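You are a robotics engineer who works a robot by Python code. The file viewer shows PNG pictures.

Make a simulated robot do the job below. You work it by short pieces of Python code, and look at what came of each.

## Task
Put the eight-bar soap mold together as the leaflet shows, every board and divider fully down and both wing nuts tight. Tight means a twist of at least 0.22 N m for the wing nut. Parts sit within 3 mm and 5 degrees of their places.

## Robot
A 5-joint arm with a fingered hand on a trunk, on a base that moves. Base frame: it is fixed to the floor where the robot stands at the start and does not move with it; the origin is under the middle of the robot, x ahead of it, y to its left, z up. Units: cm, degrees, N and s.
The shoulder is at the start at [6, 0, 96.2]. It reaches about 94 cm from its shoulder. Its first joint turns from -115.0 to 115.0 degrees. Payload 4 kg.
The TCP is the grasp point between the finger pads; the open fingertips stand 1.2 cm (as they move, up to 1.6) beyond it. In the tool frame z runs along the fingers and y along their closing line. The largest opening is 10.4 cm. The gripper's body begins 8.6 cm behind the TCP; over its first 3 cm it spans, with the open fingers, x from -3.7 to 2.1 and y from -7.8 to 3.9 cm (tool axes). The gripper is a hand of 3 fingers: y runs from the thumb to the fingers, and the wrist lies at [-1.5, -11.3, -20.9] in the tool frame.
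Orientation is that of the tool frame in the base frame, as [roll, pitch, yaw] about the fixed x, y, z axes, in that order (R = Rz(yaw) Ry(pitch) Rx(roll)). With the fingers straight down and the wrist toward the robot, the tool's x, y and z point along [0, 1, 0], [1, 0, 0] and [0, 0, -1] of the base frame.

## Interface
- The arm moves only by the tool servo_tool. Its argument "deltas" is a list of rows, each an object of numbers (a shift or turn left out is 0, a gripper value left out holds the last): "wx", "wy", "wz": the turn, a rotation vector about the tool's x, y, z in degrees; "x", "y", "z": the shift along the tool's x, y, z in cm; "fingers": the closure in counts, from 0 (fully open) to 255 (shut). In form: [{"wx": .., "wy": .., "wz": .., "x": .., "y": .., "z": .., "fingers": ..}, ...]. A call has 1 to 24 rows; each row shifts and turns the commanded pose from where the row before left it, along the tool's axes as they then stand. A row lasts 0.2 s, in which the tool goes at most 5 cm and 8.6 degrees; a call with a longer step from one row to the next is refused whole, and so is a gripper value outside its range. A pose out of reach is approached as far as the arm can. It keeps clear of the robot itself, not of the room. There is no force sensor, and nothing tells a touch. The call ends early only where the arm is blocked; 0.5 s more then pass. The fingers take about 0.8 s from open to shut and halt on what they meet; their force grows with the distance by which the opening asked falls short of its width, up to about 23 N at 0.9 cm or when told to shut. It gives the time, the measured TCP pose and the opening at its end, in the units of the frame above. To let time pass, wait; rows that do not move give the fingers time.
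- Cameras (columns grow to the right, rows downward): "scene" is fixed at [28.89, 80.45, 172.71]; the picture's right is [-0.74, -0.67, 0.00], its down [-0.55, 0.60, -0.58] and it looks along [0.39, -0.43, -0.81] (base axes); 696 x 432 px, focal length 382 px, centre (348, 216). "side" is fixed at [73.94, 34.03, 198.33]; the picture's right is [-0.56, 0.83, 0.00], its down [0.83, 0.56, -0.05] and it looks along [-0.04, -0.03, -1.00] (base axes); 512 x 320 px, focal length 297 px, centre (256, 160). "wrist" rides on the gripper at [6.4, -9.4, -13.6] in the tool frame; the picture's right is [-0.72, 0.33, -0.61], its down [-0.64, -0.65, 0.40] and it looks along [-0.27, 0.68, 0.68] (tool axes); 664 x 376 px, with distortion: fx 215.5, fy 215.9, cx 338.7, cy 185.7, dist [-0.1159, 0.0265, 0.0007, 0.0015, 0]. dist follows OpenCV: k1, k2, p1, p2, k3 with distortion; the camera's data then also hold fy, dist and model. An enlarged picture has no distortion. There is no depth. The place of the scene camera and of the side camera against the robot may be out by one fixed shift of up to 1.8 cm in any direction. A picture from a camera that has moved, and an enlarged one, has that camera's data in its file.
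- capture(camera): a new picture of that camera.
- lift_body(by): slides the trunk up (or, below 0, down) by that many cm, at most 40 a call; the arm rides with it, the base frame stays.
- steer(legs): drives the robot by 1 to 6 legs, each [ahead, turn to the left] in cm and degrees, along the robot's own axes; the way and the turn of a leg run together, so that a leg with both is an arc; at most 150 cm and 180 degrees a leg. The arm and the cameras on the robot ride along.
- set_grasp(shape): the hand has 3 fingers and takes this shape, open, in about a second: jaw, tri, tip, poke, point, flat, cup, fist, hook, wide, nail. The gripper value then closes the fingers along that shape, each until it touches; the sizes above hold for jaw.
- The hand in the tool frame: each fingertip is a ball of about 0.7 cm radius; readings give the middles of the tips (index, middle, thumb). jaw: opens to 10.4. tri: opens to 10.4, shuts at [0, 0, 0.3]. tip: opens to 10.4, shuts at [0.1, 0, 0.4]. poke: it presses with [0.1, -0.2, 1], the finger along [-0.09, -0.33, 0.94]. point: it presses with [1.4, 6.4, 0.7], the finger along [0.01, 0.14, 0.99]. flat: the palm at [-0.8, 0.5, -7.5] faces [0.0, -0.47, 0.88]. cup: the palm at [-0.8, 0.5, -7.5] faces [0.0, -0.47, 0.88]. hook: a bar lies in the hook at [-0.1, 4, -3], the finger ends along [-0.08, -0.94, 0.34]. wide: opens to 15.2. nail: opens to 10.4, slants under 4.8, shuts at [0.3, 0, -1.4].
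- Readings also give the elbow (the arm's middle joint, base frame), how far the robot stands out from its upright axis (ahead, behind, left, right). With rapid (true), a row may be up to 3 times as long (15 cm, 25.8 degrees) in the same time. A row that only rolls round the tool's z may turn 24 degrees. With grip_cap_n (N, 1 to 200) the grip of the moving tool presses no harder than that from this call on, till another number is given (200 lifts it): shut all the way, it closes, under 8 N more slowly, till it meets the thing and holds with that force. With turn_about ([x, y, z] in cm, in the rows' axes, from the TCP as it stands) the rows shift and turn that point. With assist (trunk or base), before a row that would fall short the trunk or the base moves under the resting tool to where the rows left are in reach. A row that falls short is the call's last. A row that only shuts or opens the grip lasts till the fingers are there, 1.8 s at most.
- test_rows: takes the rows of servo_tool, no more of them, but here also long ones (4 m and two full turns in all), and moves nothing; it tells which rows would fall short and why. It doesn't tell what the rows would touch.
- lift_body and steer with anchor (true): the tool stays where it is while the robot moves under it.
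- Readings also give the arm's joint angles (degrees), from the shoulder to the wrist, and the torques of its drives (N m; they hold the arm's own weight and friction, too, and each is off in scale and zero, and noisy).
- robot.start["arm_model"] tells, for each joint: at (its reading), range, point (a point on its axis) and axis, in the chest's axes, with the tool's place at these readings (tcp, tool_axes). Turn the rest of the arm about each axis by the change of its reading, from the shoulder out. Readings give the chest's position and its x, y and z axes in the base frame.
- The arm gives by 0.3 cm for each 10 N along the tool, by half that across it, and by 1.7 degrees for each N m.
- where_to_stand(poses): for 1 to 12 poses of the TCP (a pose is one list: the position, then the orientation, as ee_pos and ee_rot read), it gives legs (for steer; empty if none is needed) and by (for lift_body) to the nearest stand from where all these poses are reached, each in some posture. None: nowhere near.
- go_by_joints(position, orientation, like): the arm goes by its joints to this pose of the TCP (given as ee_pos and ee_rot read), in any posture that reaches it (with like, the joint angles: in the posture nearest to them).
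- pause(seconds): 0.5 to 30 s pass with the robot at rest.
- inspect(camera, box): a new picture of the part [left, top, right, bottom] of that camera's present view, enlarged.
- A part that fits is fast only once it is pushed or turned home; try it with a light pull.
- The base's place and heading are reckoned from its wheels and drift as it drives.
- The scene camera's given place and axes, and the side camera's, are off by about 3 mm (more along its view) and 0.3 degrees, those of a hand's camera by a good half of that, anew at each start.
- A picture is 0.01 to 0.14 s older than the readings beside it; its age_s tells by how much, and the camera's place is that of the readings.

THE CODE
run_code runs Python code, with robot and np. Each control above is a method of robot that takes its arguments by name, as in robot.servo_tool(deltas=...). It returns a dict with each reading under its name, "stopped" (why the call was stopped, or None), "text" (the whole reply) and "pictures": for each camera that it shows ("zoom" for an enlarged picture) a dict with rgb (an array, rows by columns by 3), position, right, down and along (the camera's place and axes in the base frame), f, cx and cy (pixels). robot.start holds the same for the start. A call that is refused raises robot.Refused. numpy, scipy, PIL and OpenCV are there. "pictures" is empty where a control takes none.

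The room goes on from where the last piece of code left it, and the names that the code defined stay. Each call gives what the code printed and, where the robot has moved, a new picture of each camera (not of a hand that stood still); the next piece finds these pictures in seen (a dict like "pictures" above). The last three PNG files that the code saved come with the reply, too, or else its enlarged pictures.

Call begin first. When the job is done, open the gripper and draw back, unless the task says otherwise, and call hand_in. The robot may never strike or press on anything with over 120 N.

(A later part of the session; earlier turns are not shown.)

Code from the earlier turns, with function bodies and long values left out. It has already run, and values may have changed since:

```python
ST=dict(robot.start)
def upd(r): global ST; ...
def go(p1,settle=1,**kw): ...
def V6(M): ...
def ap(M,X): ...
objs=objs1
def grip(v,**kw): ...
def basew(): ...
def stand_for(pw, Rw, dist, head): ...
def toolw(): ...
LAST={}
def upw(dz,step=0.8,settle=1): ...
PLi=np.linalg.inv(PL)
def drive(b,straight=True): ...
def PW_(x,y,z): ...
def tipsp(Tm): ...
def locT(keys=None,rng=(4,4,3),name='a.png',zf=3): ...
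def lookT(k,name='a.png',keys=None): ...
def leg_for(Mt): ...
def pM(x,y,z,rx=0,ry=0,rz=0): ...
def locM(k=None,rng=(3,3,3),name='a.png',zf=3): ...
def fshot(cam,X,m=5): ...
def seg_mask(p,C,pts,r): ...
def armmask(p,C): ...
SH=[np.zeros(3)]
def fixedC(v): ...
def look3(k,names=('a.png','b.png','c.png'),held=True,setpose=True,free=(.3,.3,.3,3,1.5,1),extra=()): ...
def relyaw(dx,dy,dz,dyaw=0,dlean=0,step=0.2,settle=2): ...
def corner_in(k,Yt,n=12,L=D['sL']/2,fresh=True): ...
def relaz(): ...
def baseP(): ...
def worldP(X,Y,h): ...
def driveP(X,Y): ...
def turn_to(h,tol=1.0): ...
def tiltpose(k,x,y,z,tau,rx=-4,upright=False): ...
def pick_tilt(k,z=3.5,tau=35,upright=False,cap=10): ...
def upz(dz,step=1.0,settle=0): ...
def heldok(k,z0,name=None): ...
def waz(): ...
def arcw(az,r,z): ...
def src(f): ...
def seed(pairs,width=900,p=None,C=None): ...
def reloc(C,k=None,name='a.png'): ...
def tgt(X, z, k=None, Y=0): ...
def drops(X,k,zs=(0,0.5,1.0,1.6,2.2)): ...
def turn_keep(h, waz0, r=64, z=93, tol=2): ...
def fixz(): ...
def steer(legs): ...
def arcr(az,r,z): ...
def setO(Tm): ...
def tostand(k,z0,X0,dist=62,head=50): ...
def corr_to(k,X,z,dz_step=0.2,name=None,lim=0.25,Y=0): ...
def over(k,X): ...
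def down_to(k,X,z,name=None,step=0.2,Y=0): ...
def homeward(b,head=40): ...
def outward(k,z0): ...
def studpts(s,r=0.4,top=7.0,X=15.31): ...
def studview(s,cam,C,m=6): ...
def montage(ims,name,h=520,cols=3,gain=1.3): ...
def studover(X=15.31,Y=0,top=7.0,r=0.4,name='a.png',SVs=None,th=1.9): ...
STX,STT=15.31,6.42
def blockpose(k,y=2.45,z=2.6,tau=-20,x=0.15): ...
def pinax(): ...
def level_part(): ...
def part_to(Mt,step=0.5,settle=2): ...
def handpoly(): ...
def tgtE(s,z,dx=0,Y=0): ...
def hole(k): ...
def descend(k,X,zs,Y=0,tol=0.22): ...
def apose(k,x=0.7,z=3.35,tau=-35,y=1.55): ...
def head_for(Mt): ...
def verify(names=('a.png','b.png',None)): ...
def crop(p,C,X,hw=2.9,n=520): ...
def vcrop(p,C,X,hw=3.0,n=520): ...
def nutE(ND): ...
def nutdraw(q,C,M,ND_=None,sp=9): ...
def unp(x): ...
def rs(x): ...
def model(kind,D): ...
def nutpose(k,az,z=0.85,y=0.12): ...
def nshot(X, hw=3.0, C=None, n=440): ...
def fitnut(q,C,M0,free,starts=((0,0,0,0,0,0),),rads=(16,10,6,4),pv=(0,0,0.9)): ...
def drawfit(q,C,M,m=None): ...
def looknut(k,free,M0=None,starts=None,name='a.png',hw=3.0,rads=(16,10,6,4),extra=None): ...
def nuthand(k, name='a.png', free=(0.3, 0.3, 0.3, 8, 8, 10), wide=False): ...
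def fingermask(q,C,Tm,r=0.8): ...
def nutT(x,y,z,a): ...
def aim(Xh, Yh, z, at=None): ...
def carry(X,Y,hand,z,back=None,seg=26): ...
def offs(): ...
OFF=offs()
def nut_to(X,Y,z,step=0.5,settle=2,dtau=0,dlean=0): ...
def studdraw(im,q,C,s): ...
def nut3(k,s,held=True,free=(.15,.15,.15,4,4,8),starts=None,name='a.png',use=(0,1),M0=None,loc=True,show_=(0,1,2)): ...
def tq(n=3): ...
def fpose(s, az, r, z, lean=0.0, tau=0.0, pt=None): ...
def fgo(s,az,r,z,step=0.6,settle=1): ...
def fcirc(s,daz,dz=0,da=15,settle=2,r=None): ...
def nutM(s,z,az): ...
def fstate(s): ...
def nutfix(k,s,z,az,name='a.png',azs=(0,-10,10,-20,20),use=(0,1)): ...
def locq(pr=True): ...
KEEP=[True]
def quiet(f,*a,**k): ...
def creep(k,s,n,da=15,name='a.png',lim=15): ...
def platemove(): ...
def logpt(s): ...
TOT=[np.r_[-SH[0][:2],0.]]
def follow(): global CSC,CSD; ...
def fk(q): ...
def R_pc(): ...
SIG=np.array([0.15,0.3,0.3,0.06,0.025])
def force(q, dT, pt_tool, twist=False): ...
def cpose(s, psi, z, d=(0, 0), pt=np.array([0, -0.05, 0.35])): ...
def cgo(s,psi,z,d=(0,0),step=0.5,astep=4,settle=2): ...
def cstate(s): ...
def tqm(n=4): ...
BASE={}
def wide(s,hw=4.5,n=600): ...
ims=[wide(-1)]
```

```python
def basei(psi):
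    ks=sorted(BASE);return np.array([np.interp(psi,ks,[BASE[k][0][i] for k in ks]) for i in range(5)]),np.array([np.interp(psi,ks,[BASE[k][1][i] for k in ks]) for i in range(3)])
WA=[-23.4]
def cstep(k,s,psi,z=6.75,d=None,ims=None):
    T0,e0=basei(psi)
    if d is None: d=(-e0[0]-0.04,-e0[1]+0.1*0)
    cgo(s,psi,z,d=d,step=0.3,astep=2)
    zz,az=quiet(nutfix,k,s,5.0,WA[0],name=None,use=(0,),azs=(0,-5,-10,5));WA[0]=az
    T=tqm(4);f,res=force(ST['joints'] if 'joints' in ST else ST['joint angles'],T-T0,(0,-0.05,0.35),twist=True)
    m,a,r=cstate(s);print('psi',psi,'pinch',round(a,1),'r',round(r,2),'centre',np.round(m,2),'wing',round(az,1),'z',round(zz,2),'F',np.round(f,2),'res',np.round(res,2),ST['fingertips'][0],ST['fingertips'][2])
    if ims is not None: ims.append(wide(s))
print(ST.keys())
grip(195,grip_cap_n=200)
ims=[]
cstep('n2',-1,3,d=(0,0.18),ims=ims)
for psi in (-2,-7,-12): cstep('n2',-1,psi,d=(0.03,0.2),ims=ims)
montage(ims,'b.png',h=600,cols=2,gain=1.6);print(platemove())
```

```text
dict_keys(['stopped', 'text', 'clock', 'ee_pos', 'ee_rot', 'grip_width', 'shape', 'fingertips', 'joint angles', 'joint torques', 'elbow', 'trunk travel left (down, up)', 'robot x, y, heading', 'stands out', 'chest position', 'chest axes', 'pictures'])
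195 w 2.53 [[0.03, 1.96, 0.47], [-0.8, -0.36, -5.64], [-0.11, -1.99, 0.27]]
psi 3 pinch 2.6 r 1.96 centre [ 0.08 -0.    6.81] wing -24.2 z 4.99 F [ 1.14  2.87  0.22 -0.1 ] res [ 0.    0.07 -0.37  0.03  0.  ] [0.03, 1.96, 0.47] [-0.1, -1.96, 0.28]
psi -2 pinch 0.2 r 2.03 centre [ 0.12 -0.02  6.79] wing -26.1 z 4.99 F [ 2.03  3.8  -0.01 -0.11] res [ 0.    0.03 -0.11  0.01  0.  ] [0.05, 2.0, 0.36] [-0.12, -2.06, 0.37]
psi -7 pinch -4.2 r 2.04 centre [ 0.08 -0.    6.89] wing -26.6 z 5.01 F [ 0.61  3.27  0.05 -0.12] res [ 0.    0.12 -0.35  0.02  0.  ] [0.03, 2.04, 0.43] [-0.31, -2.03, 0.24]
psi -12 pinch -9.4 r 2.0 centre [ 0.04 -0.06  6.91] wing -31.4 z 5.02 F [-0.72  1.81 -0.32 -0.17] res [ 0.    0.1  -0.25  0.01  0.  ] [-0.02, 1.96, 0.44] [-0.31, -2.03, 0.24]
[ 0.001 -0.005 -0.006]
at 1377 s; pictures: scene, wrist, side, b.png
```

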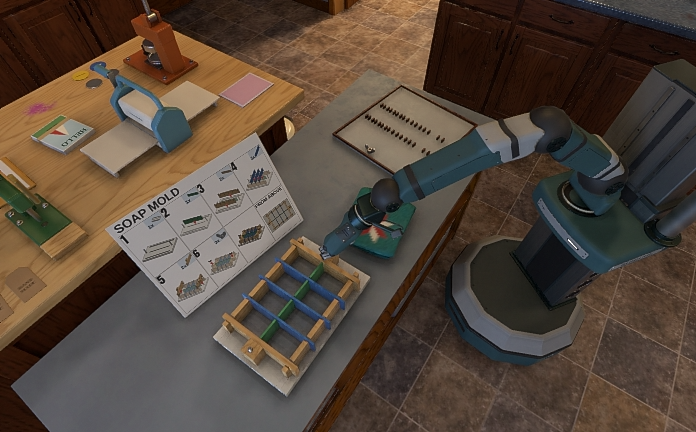

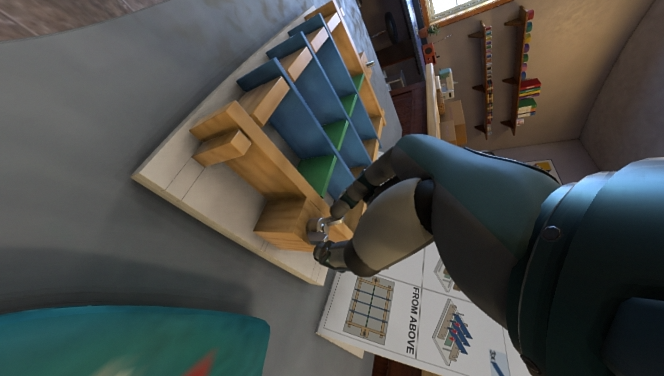

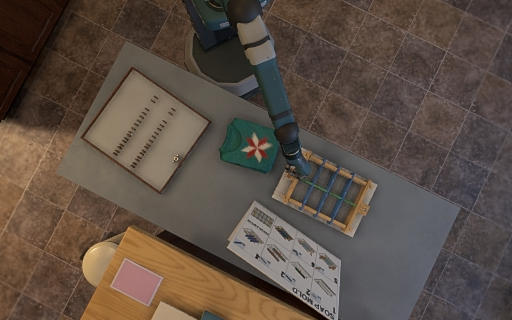

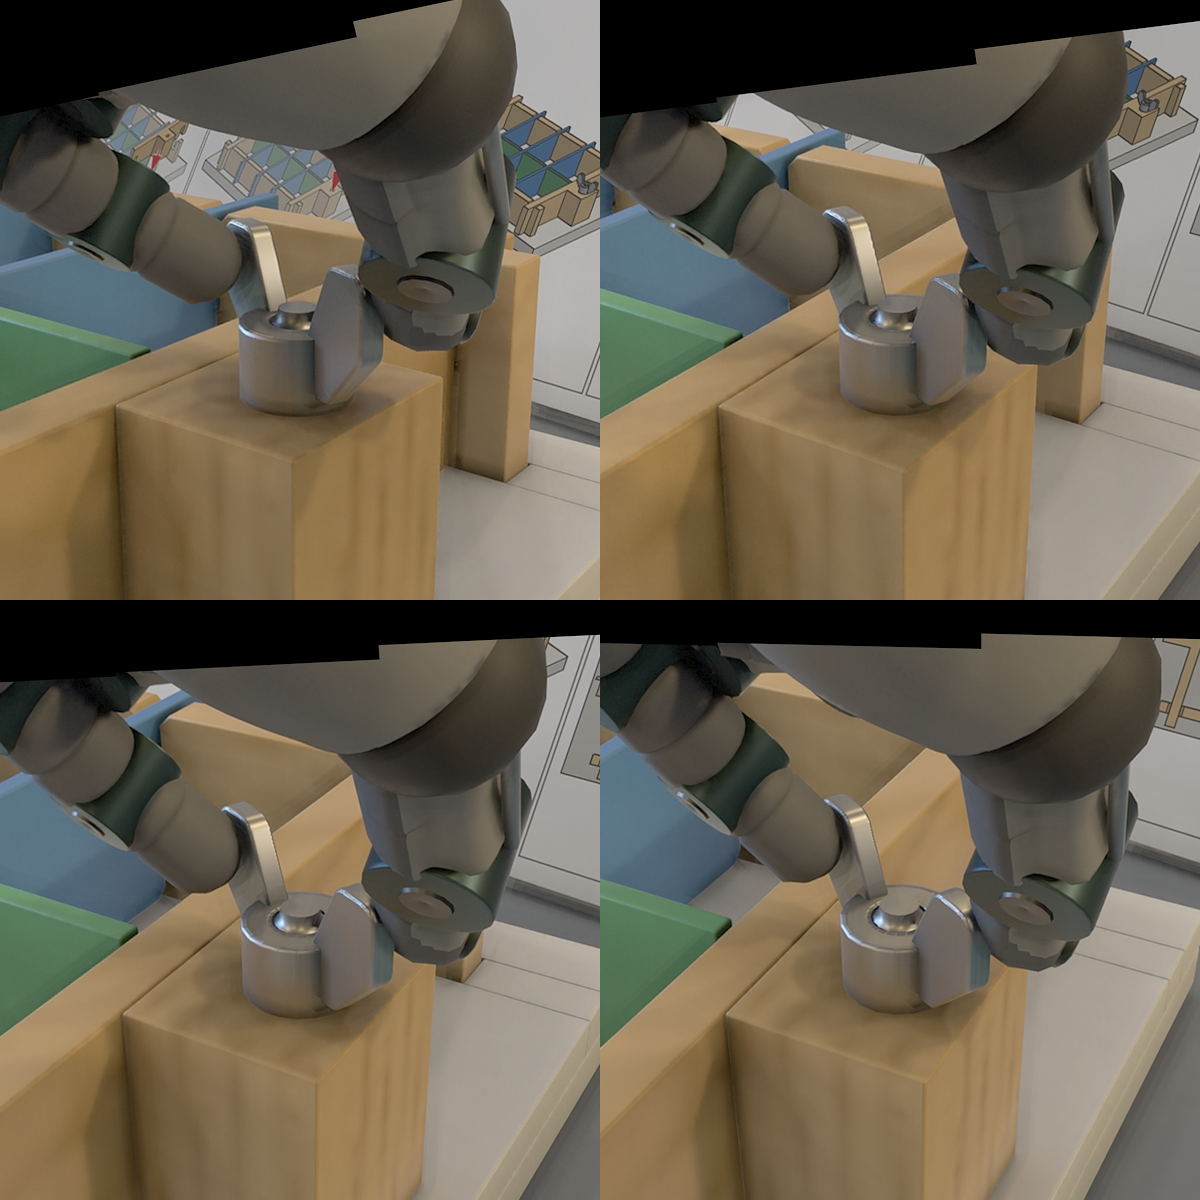

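```python
ims=[]
grip(200)
for psi in (-17,-22,-27,-33): cstep('n2',-1,psi,d=(0.05,0.22),ims=ims)
montage(ims,'b.png',h=600,cols=2,gain=1.6);print(platemove())
```

```text
200 w 2.48 [[-0.02, 1.96, 0.44], [-0.96, -0.24, -5.67], [-0.35, -1.6, 0.13]]
psi -17 pinch -9.2 r 1.84 centre [ 0.34 -0.17  7.  ] wing -33.4 z 4.98 F [-0.44  5.51 -2.26 -0.23] res [ 0.    0.33 -0.83  0.04  0.  ] [0.05, 1.92, 0.4] [-0.55, -1.72, 0.2]
psi -22 pinch -13.1 r 1.85 centre [ 0.25 -0.17  6.99] wing -37.1 z 4.98 F [-1.18  3.71 -1.78 -0.26] res [ 0.    0.27 -0.64  0.03  0.  ] [0.03, 1.9, 0.4] [-0.59, -1.75, 0.23]
psi -27 pinch -15.8 r 1.86 centre [ 0.3  -0.19  7.03] wing -40.3 z 5.03 F [-1.67  5.59 -1.13 -0.25] res [ 0.    0.19 -0.44  0.02  0.  ] [0.12, 2.01, 0.34] [-0.63, -1.63, 0.21]
psi -33 pinch -26.2 r 1.78 centre [ 0.41 -0.22  7.02] wing -45.2 z 5.03 F [-4.07  0.91 -0.87 -0.25] res [ 0.    0.26 -0.59  0.03  0.  ] [0.03, 2.02, 0.41] [-0.42, -1.51, 0.15]
[-0.001 -0.006 -0.016]
at 1391 s; pictures: scene, wrist, side, b.png
```

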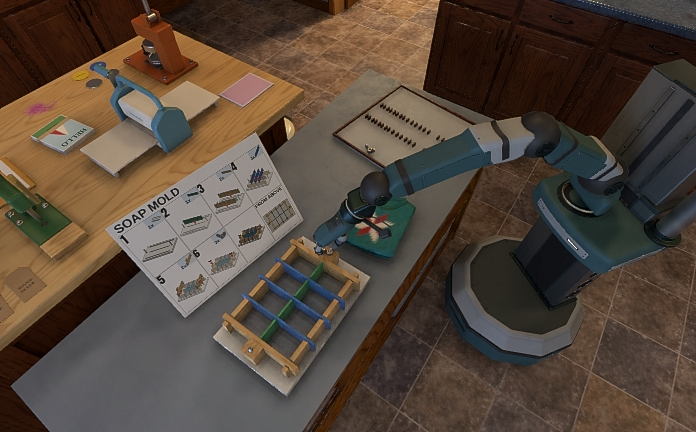

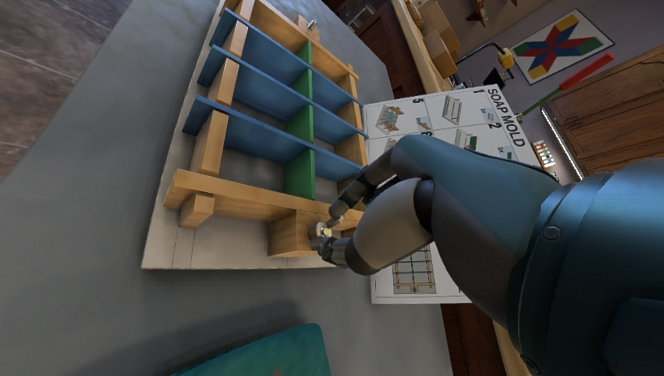

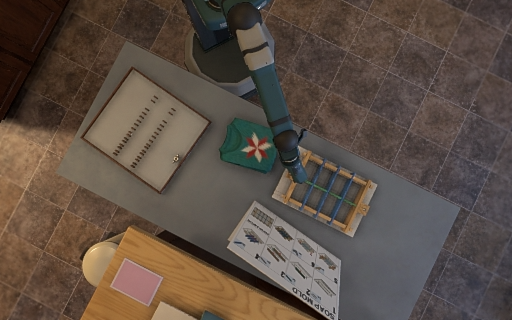

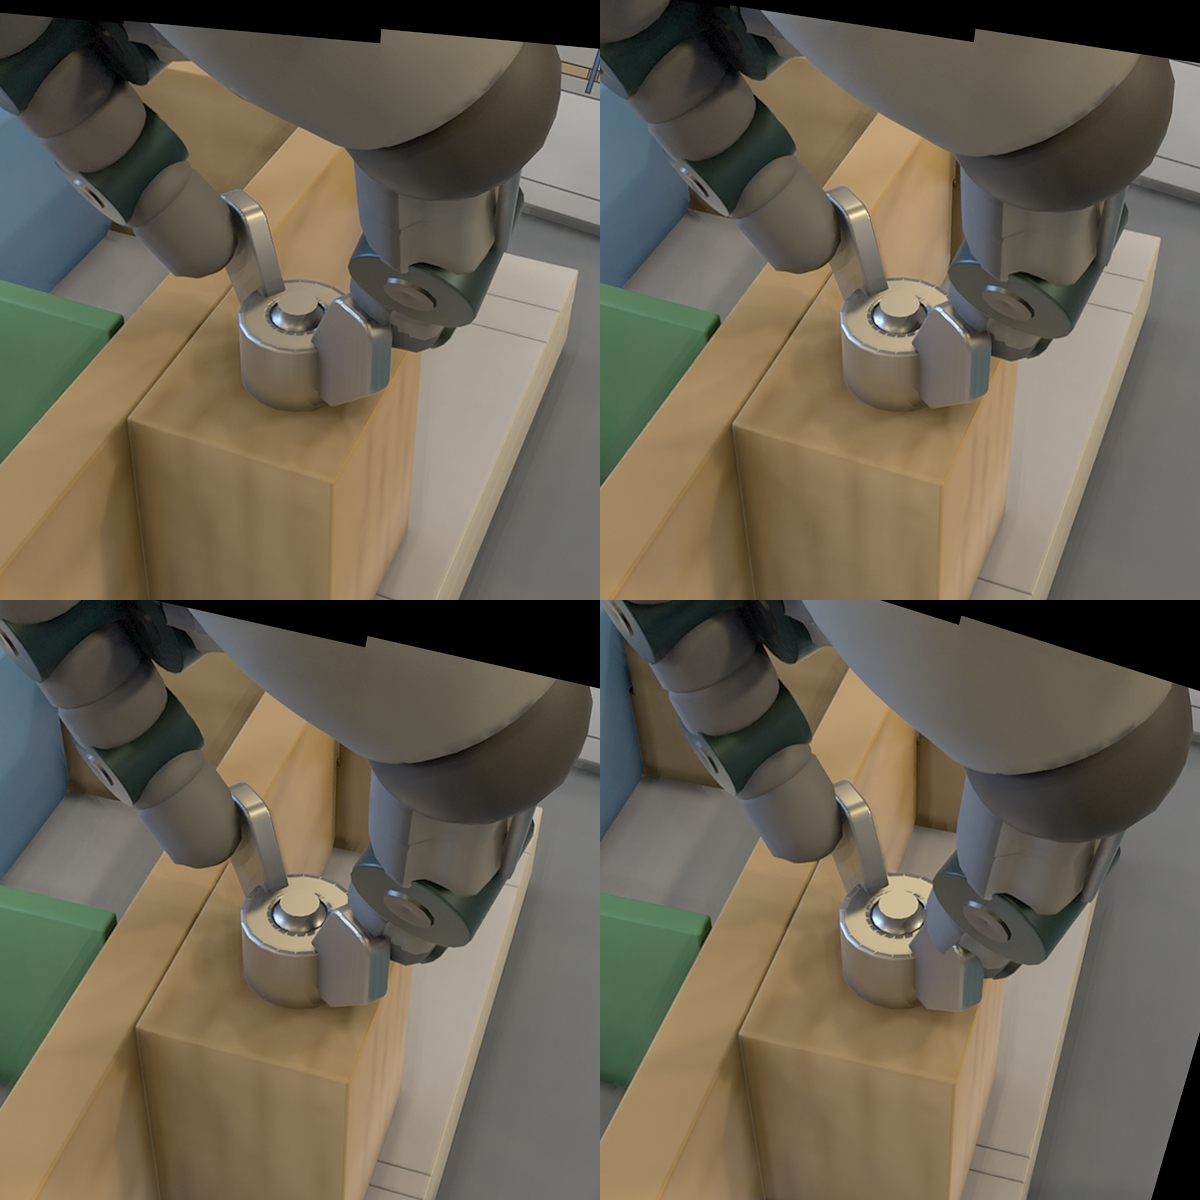

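```python
cgo(-1,-24,6.8,d=(0.05,0.22),step=0.3,astep=2)
grip(160)
cgo(-1,-16,6.35,d=(0.05,0.2),step=0.3,astep=2)
ims=[]
cstep('n2',-1,-16,z=6.35,d=(0.05,0.2),ims=ims)
grip(190)
cstep('n2',-1,-16,z=6.35,d=(0.05,0.2),ims=ims)
montage(ims,'b.png',h=600,cols=2,gain=1.6)
```

```text
160 w 3.96 [[-0.03, 2.65, 0.39], [-0.89, -0.37, -4.65], [0.04, -2.8, 0.3]]
psi -16 pinch -17.4 r 2.67 centre [0.09 0.02 6.48] wing -45.0 z 5.02 F [-0.38  0.26  0.48  0.  ] res [ 0.    0.04 -0.11  0.01  0.  ] [-0.03, 2.65, 0.39] [0.03, -2.68, 0.26]
190 w 2.71 [[0.05, 1.57, 0.39], [-0.8, -0.4, -5.13], [-0.1, -1.81, 0.21]]
psi -16 pinch -14.9 r 2.06 centre [0.03 0.09 6.44] wing -45.1 z 5.01 F [-0.11  0.38  0.34 -0.03] res [ 0.    0.04 -0.11  0.01  0.  ] [0.14, 1.96, 0.42] [-0.02, -2.16, 0.28]
at 1402 s; pictures: scene, wrist, side, b.png
```

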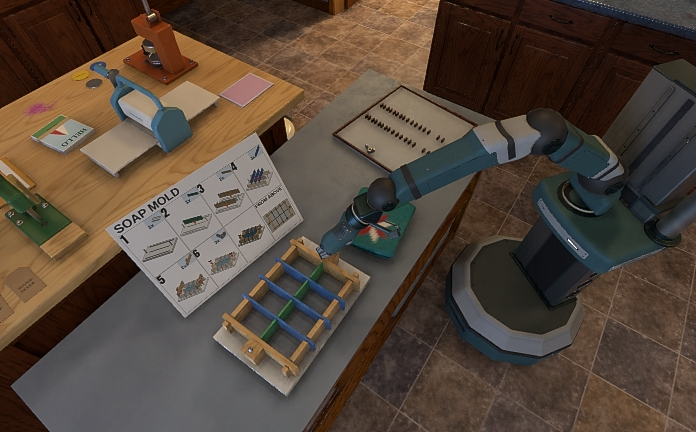

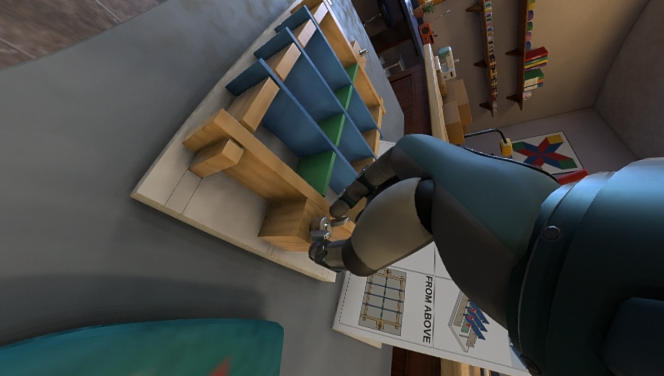

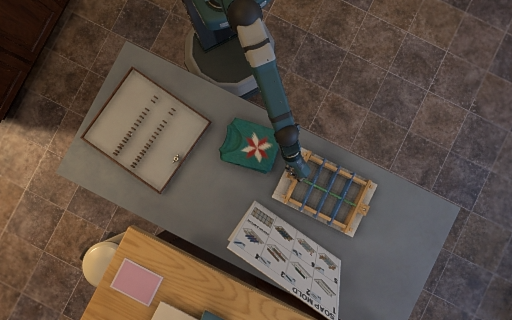

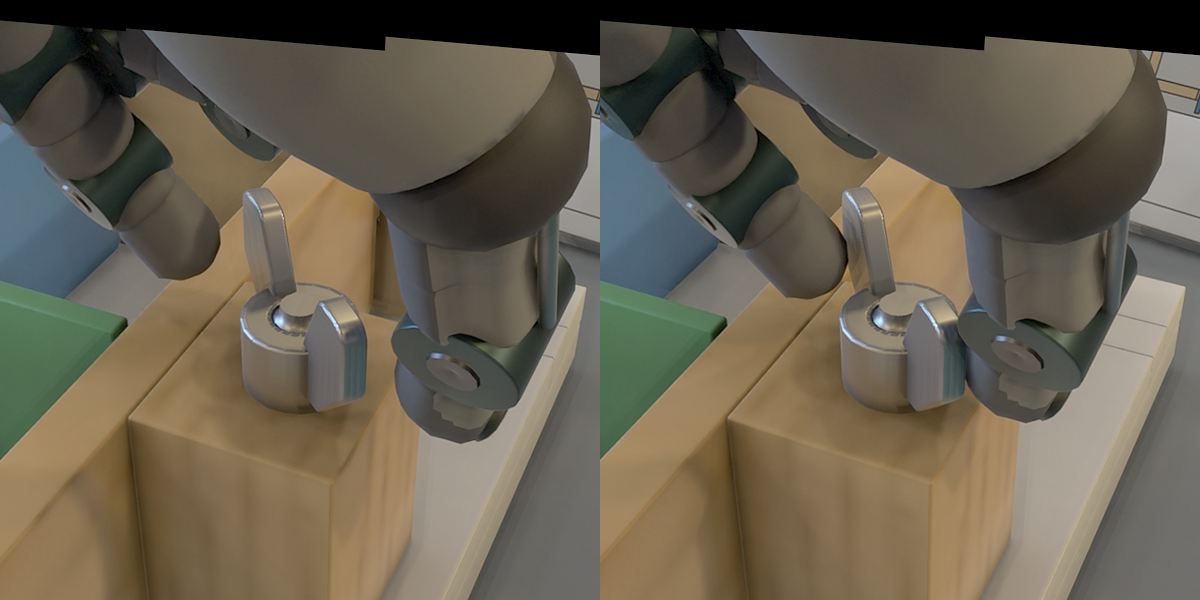

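```python
ims=[]
for psi in (-23,-30,-36,-42): cstep('n2',-1,psi,z=6.3,d=(0.05,0.26),ims=ims)
montage(ims,'b.png',h=600,cols=2,gain=1.6);print(platemove())
```

```text
psi -23 pinch -23.7 r 2.06 centre [-0.09  0.14  6.53] wing -45.2 z 5.02 F [-1.71 -0.87 -0.8  -0.12] res [ 0.    0.13 -0.31  0.02  0.  ] [-0.03, 1.95, 0.39] [-0.02, -2.16, 0.28]
psi -30 pinch -29.7 r 2.1 centre [0.1  0.11 6.43] wing -45.7 z 5.02 F [-0.94 -1.47 -1.7  -0.3 ] res [ 0.    0.11 -0.25  0.01  0.  ] [0.01, 2.05, 0.4] [-0.03, -2.14, 0.23]
psi -36 pinch -37.2 r 2.08 centre [0.06 0.13 6.46] wing -54.2 z 5.02 F [-3.4  -2.78 -0.48 -0.36] res [ 0.    0.05 -0.11  0.01  0.  ] [-0.01, 2.05, 0.45] [0.08, -2.11, 0.22]
psi -42 pinch -40.1 r 2.11 centre [0.06 0.18 6.44] wing -58.2 z 5.03 F [-4.36 -3.04 -0.41 -0.45] res [ 0.    0.14 -0.32  0.02  0.  ] [0.05, 1.99, 0.39] [-0.05, -2.22, 0.34]
[ 0.    -0.008 -0.017]
at 1416 s; pictures: scene, wrist, side, b.png
```

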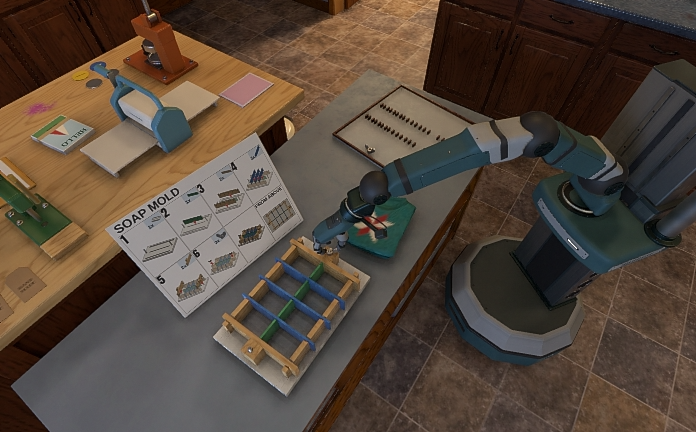

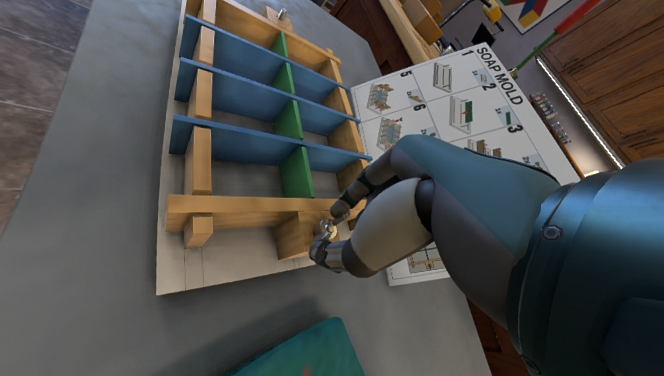

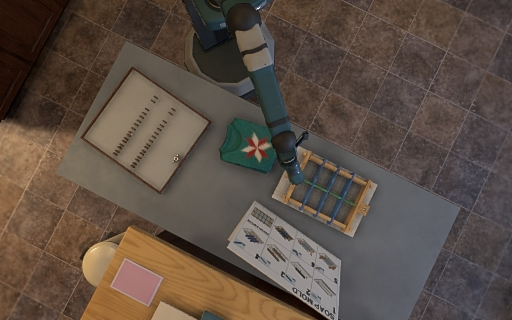

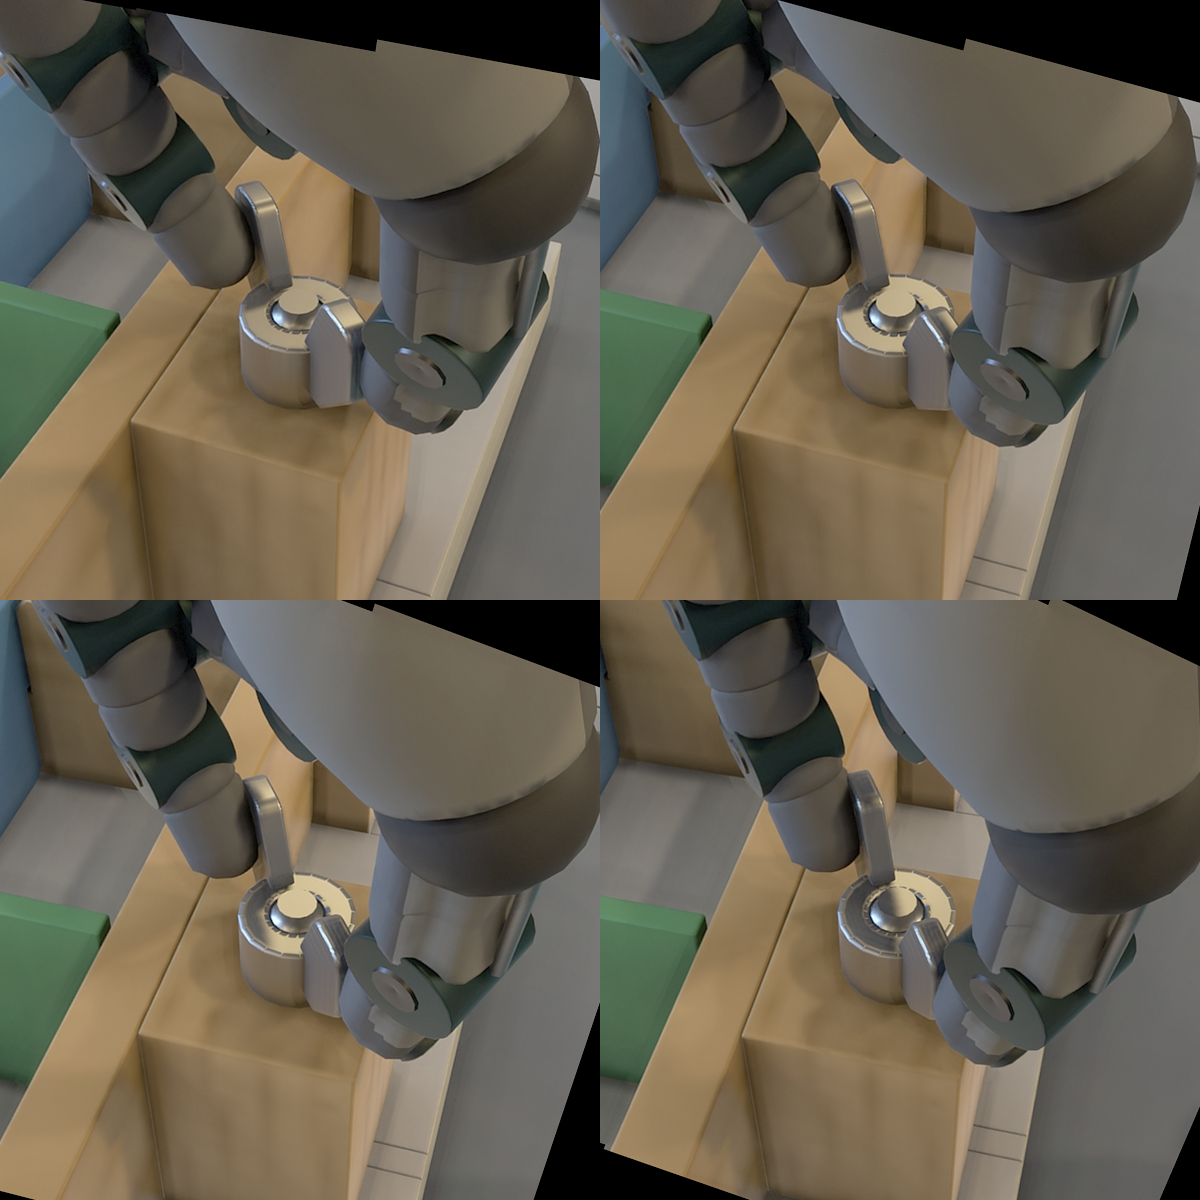

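```python
cgo(-1,-28,6.35,d=(0.05,0.22),step=0.3,astep=2)
grip(140)
ims=[];cstep('n2',-1,-28,z=6.35,d=(0.05,0.22),ims=ims)
cgo(-1,-33,9.5,d=(0.05,0.22),step=0.5,astep=2)
print(nutfix('n2',-1,5.0,WA[0],name='a.png',use=(0,)))
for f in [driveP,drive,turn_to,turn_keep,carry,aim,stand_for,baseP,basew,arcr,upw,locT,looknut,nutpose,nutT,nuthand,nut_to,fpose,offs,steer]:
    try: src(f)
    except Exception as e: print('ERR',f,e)
```

```text
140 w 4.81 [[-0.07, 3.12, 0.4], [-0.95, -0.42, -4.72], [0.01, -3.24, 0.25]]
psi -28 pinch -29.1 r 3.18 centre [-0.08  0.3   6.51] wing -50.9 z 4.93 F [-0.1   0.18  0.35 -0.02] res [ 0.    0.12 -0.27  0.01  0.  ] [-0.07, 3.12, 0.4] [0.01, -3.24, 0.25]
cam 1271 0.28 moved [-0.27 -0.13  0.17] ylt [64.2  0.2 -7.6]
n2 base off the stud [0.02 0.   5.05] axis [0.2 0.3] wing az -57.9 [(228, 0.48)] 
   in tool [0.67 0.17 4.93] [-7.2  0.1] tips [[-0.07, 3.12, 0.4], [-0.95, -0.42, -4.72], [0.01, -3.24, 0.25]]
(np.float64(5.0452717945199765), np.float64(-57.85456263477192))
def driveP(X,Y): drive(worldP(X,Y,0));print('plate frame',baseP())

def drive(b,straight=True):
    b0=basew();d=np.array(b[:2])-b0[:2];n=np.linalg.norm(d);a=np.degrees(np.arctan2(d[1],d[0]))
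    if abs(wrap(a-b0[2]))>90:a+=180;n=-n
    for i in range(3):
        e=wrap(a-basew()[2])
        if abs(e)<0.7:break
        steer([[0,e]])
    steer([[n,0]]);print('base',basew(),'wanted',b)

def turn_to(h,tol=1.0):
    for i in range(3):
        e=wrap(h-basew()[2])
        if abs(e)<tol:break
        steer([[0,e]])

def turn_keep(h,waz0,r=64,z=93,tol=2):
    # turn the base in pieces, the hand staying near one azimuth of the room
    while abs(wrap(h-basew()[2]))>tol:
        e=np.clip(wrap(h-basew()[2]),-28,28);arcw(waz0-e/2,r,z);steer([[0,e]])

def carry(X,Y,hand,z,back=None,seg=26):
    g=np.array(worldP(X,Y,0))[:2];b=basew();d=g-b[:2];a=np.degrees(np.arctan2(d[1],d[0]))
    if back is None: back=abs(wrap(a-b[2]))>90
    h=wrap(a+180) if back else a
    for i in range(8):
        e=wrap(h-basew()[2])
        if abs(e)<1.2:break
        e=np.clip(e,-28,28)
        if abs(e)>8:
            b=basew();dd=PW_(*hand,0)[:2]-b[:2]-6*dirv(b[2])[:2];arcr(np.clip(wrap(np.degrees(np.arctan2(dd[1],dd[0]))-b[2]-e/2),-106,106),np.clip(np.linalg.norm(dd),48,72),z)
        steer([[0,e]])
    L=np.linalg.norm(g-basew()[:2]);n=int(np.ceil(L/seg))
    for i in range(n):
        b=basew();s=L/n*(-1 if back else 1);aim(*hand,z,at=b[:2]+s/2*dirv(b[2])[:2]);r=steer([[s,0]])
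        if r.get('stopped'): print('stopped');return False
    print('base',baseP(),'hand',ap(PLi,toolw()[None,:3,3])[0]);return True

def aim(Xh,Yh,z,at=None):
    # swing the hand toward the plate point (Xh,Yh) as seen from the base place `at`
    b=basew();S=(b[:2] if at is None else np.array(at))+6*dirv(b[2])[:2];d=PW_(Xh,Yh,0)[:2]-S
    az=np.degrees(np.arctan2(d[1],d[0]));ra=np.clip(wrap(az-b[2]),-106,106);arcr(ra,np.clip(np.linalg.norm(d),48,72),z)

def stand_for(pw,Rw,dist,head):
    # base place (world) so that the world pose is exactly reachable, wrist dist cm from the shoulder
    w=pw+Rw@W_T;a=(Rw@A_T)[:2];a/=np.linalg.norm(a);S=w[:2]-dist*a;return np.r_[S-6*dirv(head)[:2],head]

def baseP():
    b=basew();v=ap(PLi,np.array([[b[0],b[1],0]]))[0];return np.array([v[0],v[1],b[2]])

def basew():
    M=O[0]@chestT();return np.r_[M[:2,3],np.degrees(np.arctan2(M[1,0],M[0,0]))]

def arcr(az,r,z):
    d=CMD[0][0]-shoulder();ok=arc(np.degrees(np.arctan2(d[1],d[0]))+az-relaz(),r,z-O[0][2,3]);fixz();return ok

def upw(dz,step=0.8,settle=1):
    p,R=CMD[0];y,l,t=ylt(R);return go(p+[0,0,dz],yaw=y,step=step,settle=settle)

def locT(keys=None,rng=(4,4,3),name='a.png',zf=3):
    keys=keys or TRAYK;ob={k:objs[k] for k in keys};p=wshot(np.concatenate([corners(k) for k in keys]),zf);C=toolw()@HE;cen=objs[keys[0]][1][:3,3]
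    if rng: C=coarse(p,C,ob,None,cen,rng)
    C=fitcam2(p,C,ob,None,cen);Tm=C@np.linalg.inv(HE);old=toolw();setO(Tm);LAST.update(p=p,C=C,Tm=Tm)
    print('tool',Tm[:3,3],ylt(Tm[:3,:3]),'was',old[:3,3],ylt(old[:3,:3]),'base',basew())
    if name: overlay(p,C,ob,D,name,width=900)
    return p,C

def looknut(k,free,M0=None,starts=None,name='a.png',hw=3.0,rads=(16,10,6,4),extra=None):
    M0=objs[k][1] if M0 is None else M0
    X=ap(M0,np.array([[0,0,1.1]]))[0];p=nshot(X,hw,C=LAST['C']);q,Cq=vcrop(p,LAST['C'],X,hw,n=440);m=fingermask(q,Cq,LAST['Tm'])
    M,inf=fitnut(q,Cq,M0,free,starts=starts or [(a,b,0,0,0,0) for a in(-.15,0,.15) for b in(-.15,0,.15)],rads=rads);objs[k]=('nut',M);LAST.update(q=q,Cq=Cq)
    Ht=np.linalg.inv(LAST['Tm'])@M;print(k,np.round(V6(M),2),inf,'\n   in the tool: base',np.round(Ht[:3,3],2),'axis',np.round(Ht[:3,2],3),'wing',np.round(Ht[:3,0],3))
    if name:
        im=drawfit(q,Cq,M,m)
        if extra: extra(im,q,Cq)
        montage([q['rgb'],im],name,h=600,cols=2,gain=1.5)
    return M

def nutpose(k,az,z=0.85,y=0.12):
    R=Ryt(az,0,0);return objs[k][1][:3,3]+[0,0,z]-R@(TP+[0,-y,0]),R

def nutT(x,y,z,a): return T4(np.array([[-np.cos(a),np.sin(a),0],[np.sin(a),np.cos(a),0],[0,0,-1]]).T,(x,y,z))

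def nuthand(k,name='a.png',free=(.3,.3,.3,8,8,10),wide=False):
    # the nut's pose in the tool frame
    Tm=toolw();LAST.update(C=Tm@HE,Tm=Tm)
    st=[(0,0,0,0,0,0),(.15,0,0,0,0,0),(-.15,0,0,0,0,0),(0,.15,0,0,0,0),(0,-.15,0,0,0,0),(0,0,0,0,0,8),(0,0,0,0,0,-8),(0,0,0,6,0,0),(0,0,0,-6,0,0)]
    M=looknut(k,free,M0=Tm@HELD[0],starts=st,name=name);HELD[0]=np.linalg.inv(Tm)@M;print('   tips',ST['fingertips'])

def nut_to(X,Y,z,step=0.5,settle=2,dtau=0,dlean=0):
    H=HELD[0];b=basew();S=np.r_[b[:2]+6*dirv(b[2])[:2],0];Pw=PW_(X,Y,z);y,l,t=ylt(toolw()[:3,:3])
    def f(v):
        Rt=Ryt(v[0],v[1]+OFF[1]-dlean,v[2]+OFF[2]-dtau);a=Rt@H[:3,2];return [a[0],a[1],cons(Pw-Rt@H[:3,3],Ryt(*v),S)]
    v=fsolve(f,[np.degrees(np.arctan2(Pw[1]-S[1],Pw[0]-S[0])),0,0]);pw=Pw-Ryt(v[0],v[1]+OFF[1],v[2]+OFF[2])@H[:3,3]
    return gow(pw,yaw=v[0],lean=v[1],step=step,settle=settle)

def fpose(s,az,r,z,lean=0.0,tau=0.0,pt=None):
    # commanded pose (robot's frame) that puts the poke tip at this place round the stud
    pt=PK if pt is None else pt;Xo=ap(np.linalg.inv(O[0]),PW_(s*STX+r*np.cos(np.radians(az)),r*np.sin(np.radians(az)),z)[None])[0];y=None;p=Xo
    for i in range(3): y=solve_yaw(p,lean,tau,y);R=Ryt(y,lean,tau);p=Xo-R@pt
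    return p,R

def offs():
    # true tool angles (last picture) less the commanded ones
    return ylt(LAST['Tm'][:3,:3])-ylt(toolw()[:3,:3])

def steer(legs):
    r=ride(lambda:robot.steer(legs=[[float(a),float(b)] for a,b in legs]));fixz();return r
at 1424 s; pictures: scene, wrist, side, a.png
```

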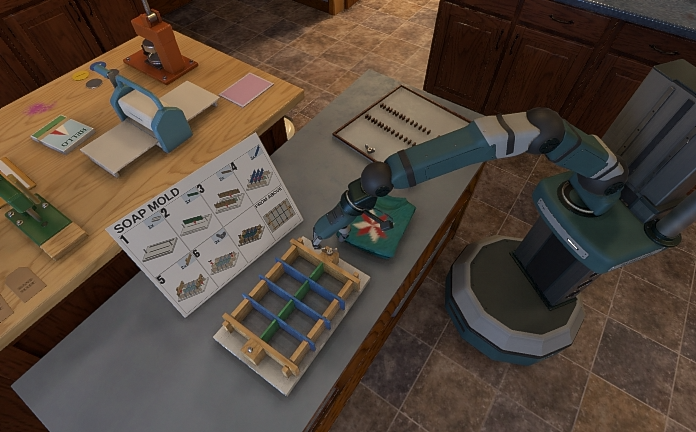

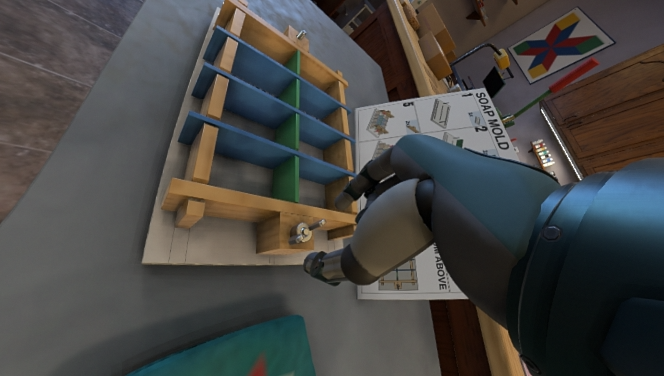

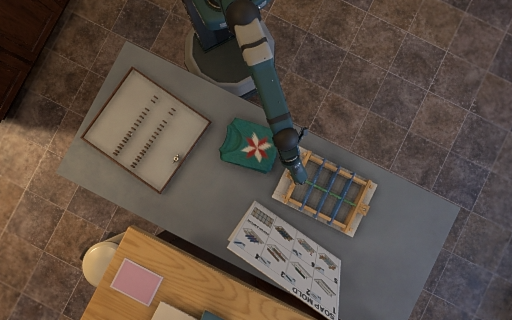

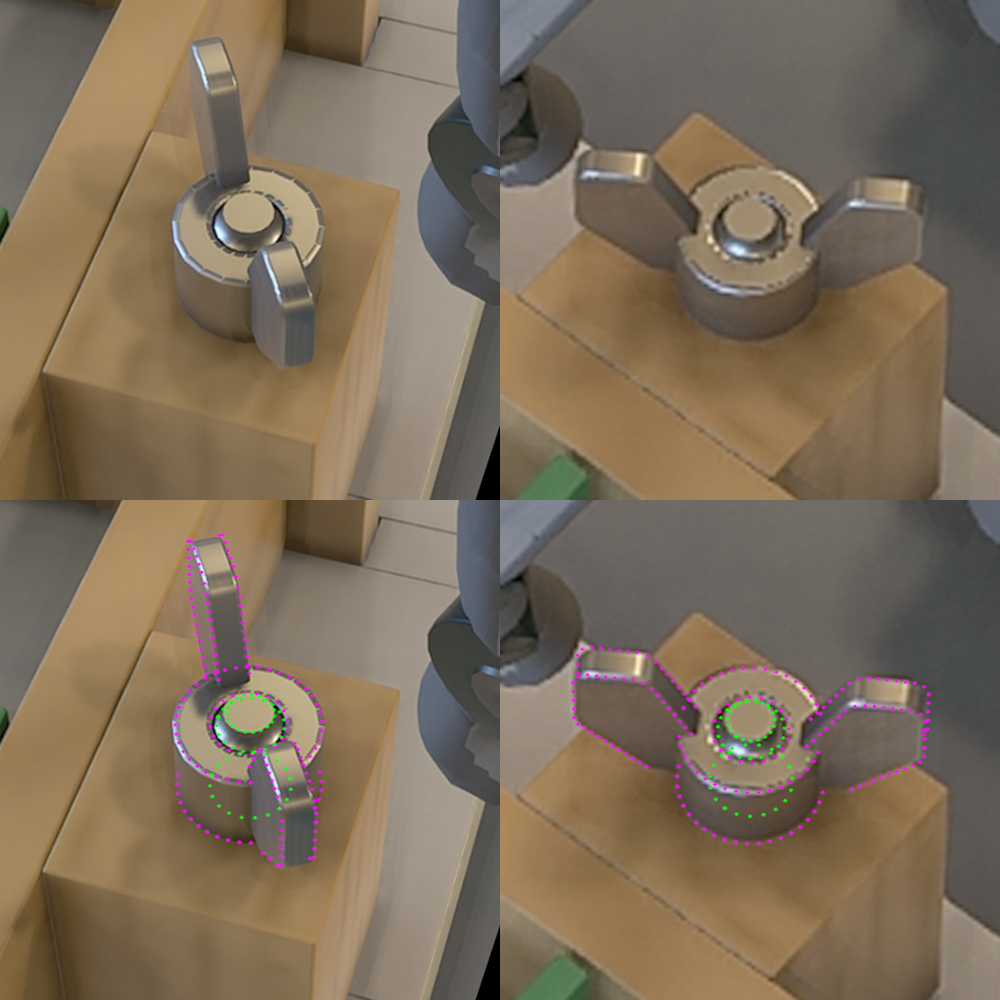

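```python
WING={'n2':-58.0}
KEEP[0]=False
upw(12)
upd(robot.set_grasp(shape='tri'));grip(180)
print(relaz(),toolw()[:3,3],baseP())
arcr(-20,62,97)
locM(None)
print(baseP(),relaz())
```

```text
180 w 2.92 [[0.75, 2.19, 0.38], [-0.88, 2.17, 0.39], [-0.03, -2.01, 0.26]]
-7.39718322017751 [ 66.922  46.07  100.528] [-73.92   52.651  62.352]
coarse 0.48 (array([-0. , -0.9,  0. ]), np.float64(-0.5))
coarse 0.474 (array([-0. , -0.2,  0. ]), np.float64(0.5))
cam 989 0.24 tool [70.752 28.387 96.83 ] [51.59   0.614 -7.183] was [70.954 28.26  96.8  ] [51.566 -1.154 -7.335] base [ 22.175 -18.73   62.382]
[-73.805  52.813  62.382] -19.99340829418003
at 1432 s; pictures: scene, wrist, side, a.png
```

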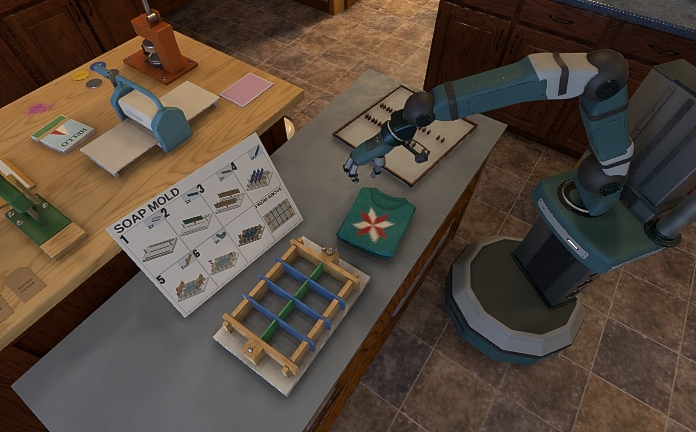

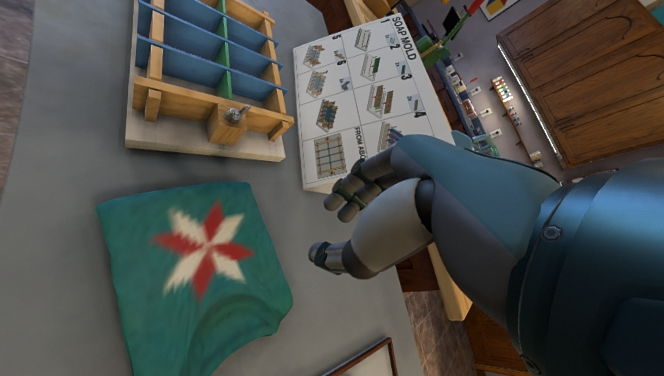

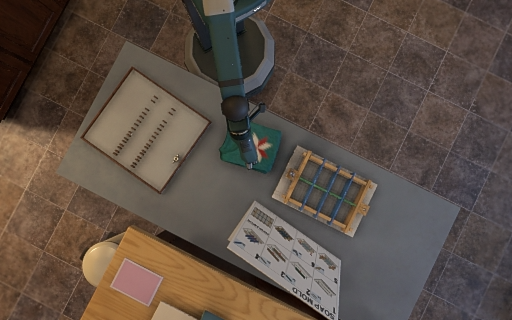

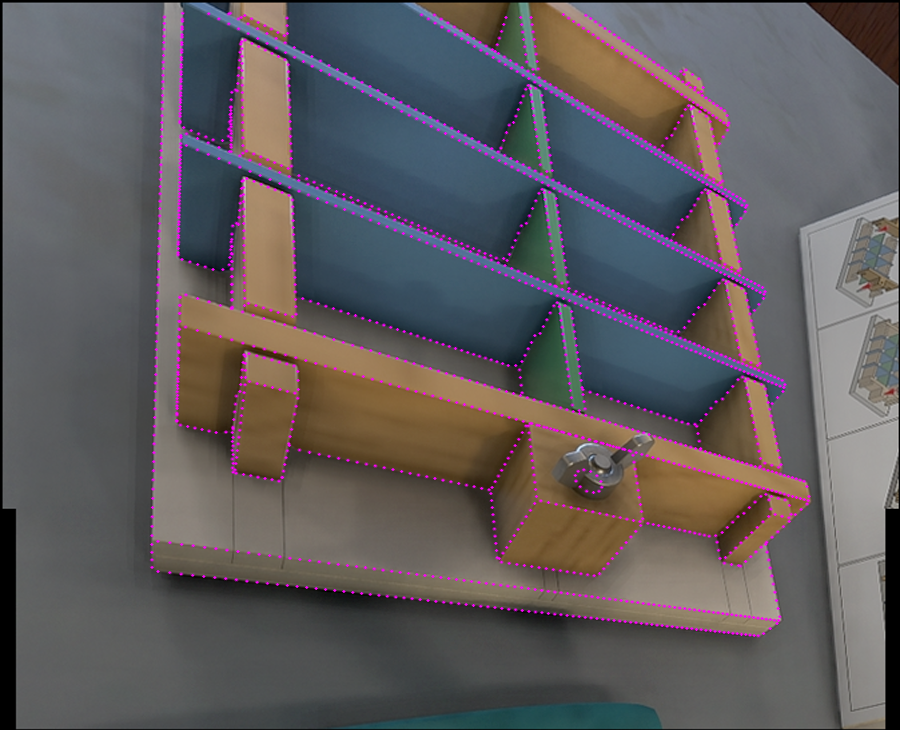

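```python
print(ap(PLi,objs['n1'][1][None,:3,3]),V6(objs['n1'][1]),V6(objs['tray'][1]))
print(stand_for(*nutpose('n1',82),62,90),ap(PLi,np.r_[stand_for(*nutpose('n1',82),62,90)[:2],0][None]))
carry(-108,57.5,(-72,-2),97,back=True)
locT(['tray']);print(baseP(),relaz())
```

```text
[[-59.065 -15.314  -1.83 ]] [87.89   4.513 76.851 -0.027 -0.011  1.354] [ 85.301 -12.457  76.85   -0.001  -0.     89.221]
[ 79.191 -74.215  90.   ] [[-136.058    3.277  -78.682]]
base [-109.075   57.202   90.195] hand [-81.156  -1.019  18.788]
coarse 0.699 (array([-0.4, -0.1,  0. ]), np.float64(1.0))
coarse 0.735 (array([-0.2,  0.2,  0. ]), np.float64(0.0))
cam 514 0.22 tool [ 76.627 -19.443  97.597] [36.519 -0.243 -7.207] was [ 76.505 -19.21   97.47 ] [37.536 -1.154 -7.335] base [ 21.793 -53.537  89.178]
[-108.284   57.596   89.178] -62.012223248851825
at 1445 s; pictures: scene, wrist, side, a.png
```

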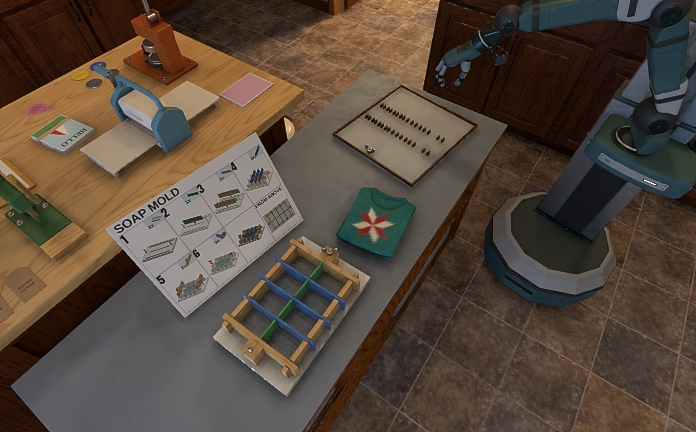

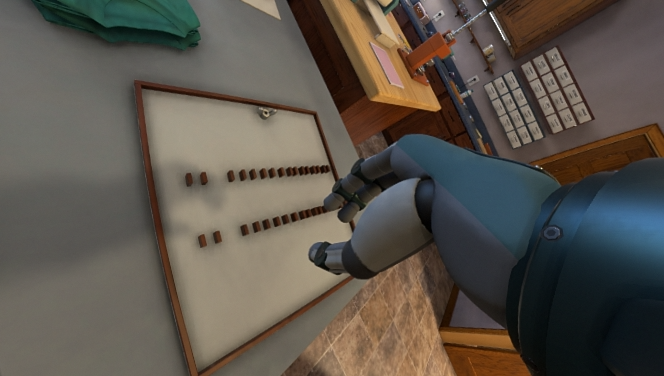

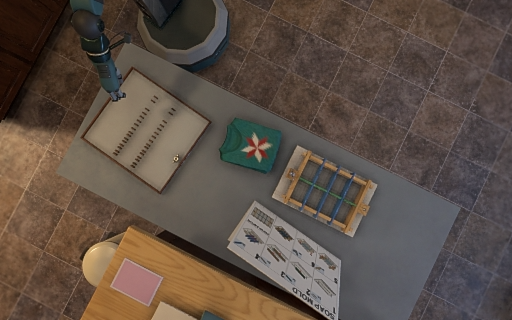

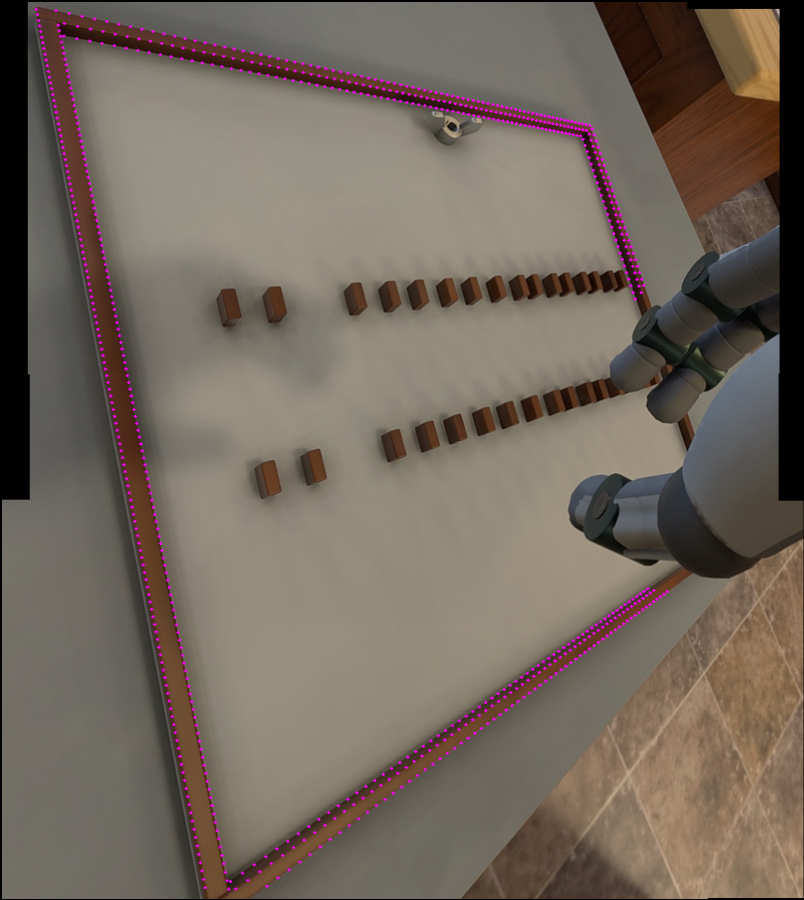

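```python
driveP(-141,43)
turn_to(88);arcr(-5,55,98);turn_to(60);arcr(30,50,98)
print(baseP(),relaz(),ST['stopped'])
```

```text
base [ 41.105 -84.404 121.988] wanted [ 40.412 -84.143   0.   ]
plate frame [-141.346   42.346  121.988]
[-141.307   42.383   59.561] 29.959640150136693 None
at 1460 s; pictures: scene, wrist, side
```

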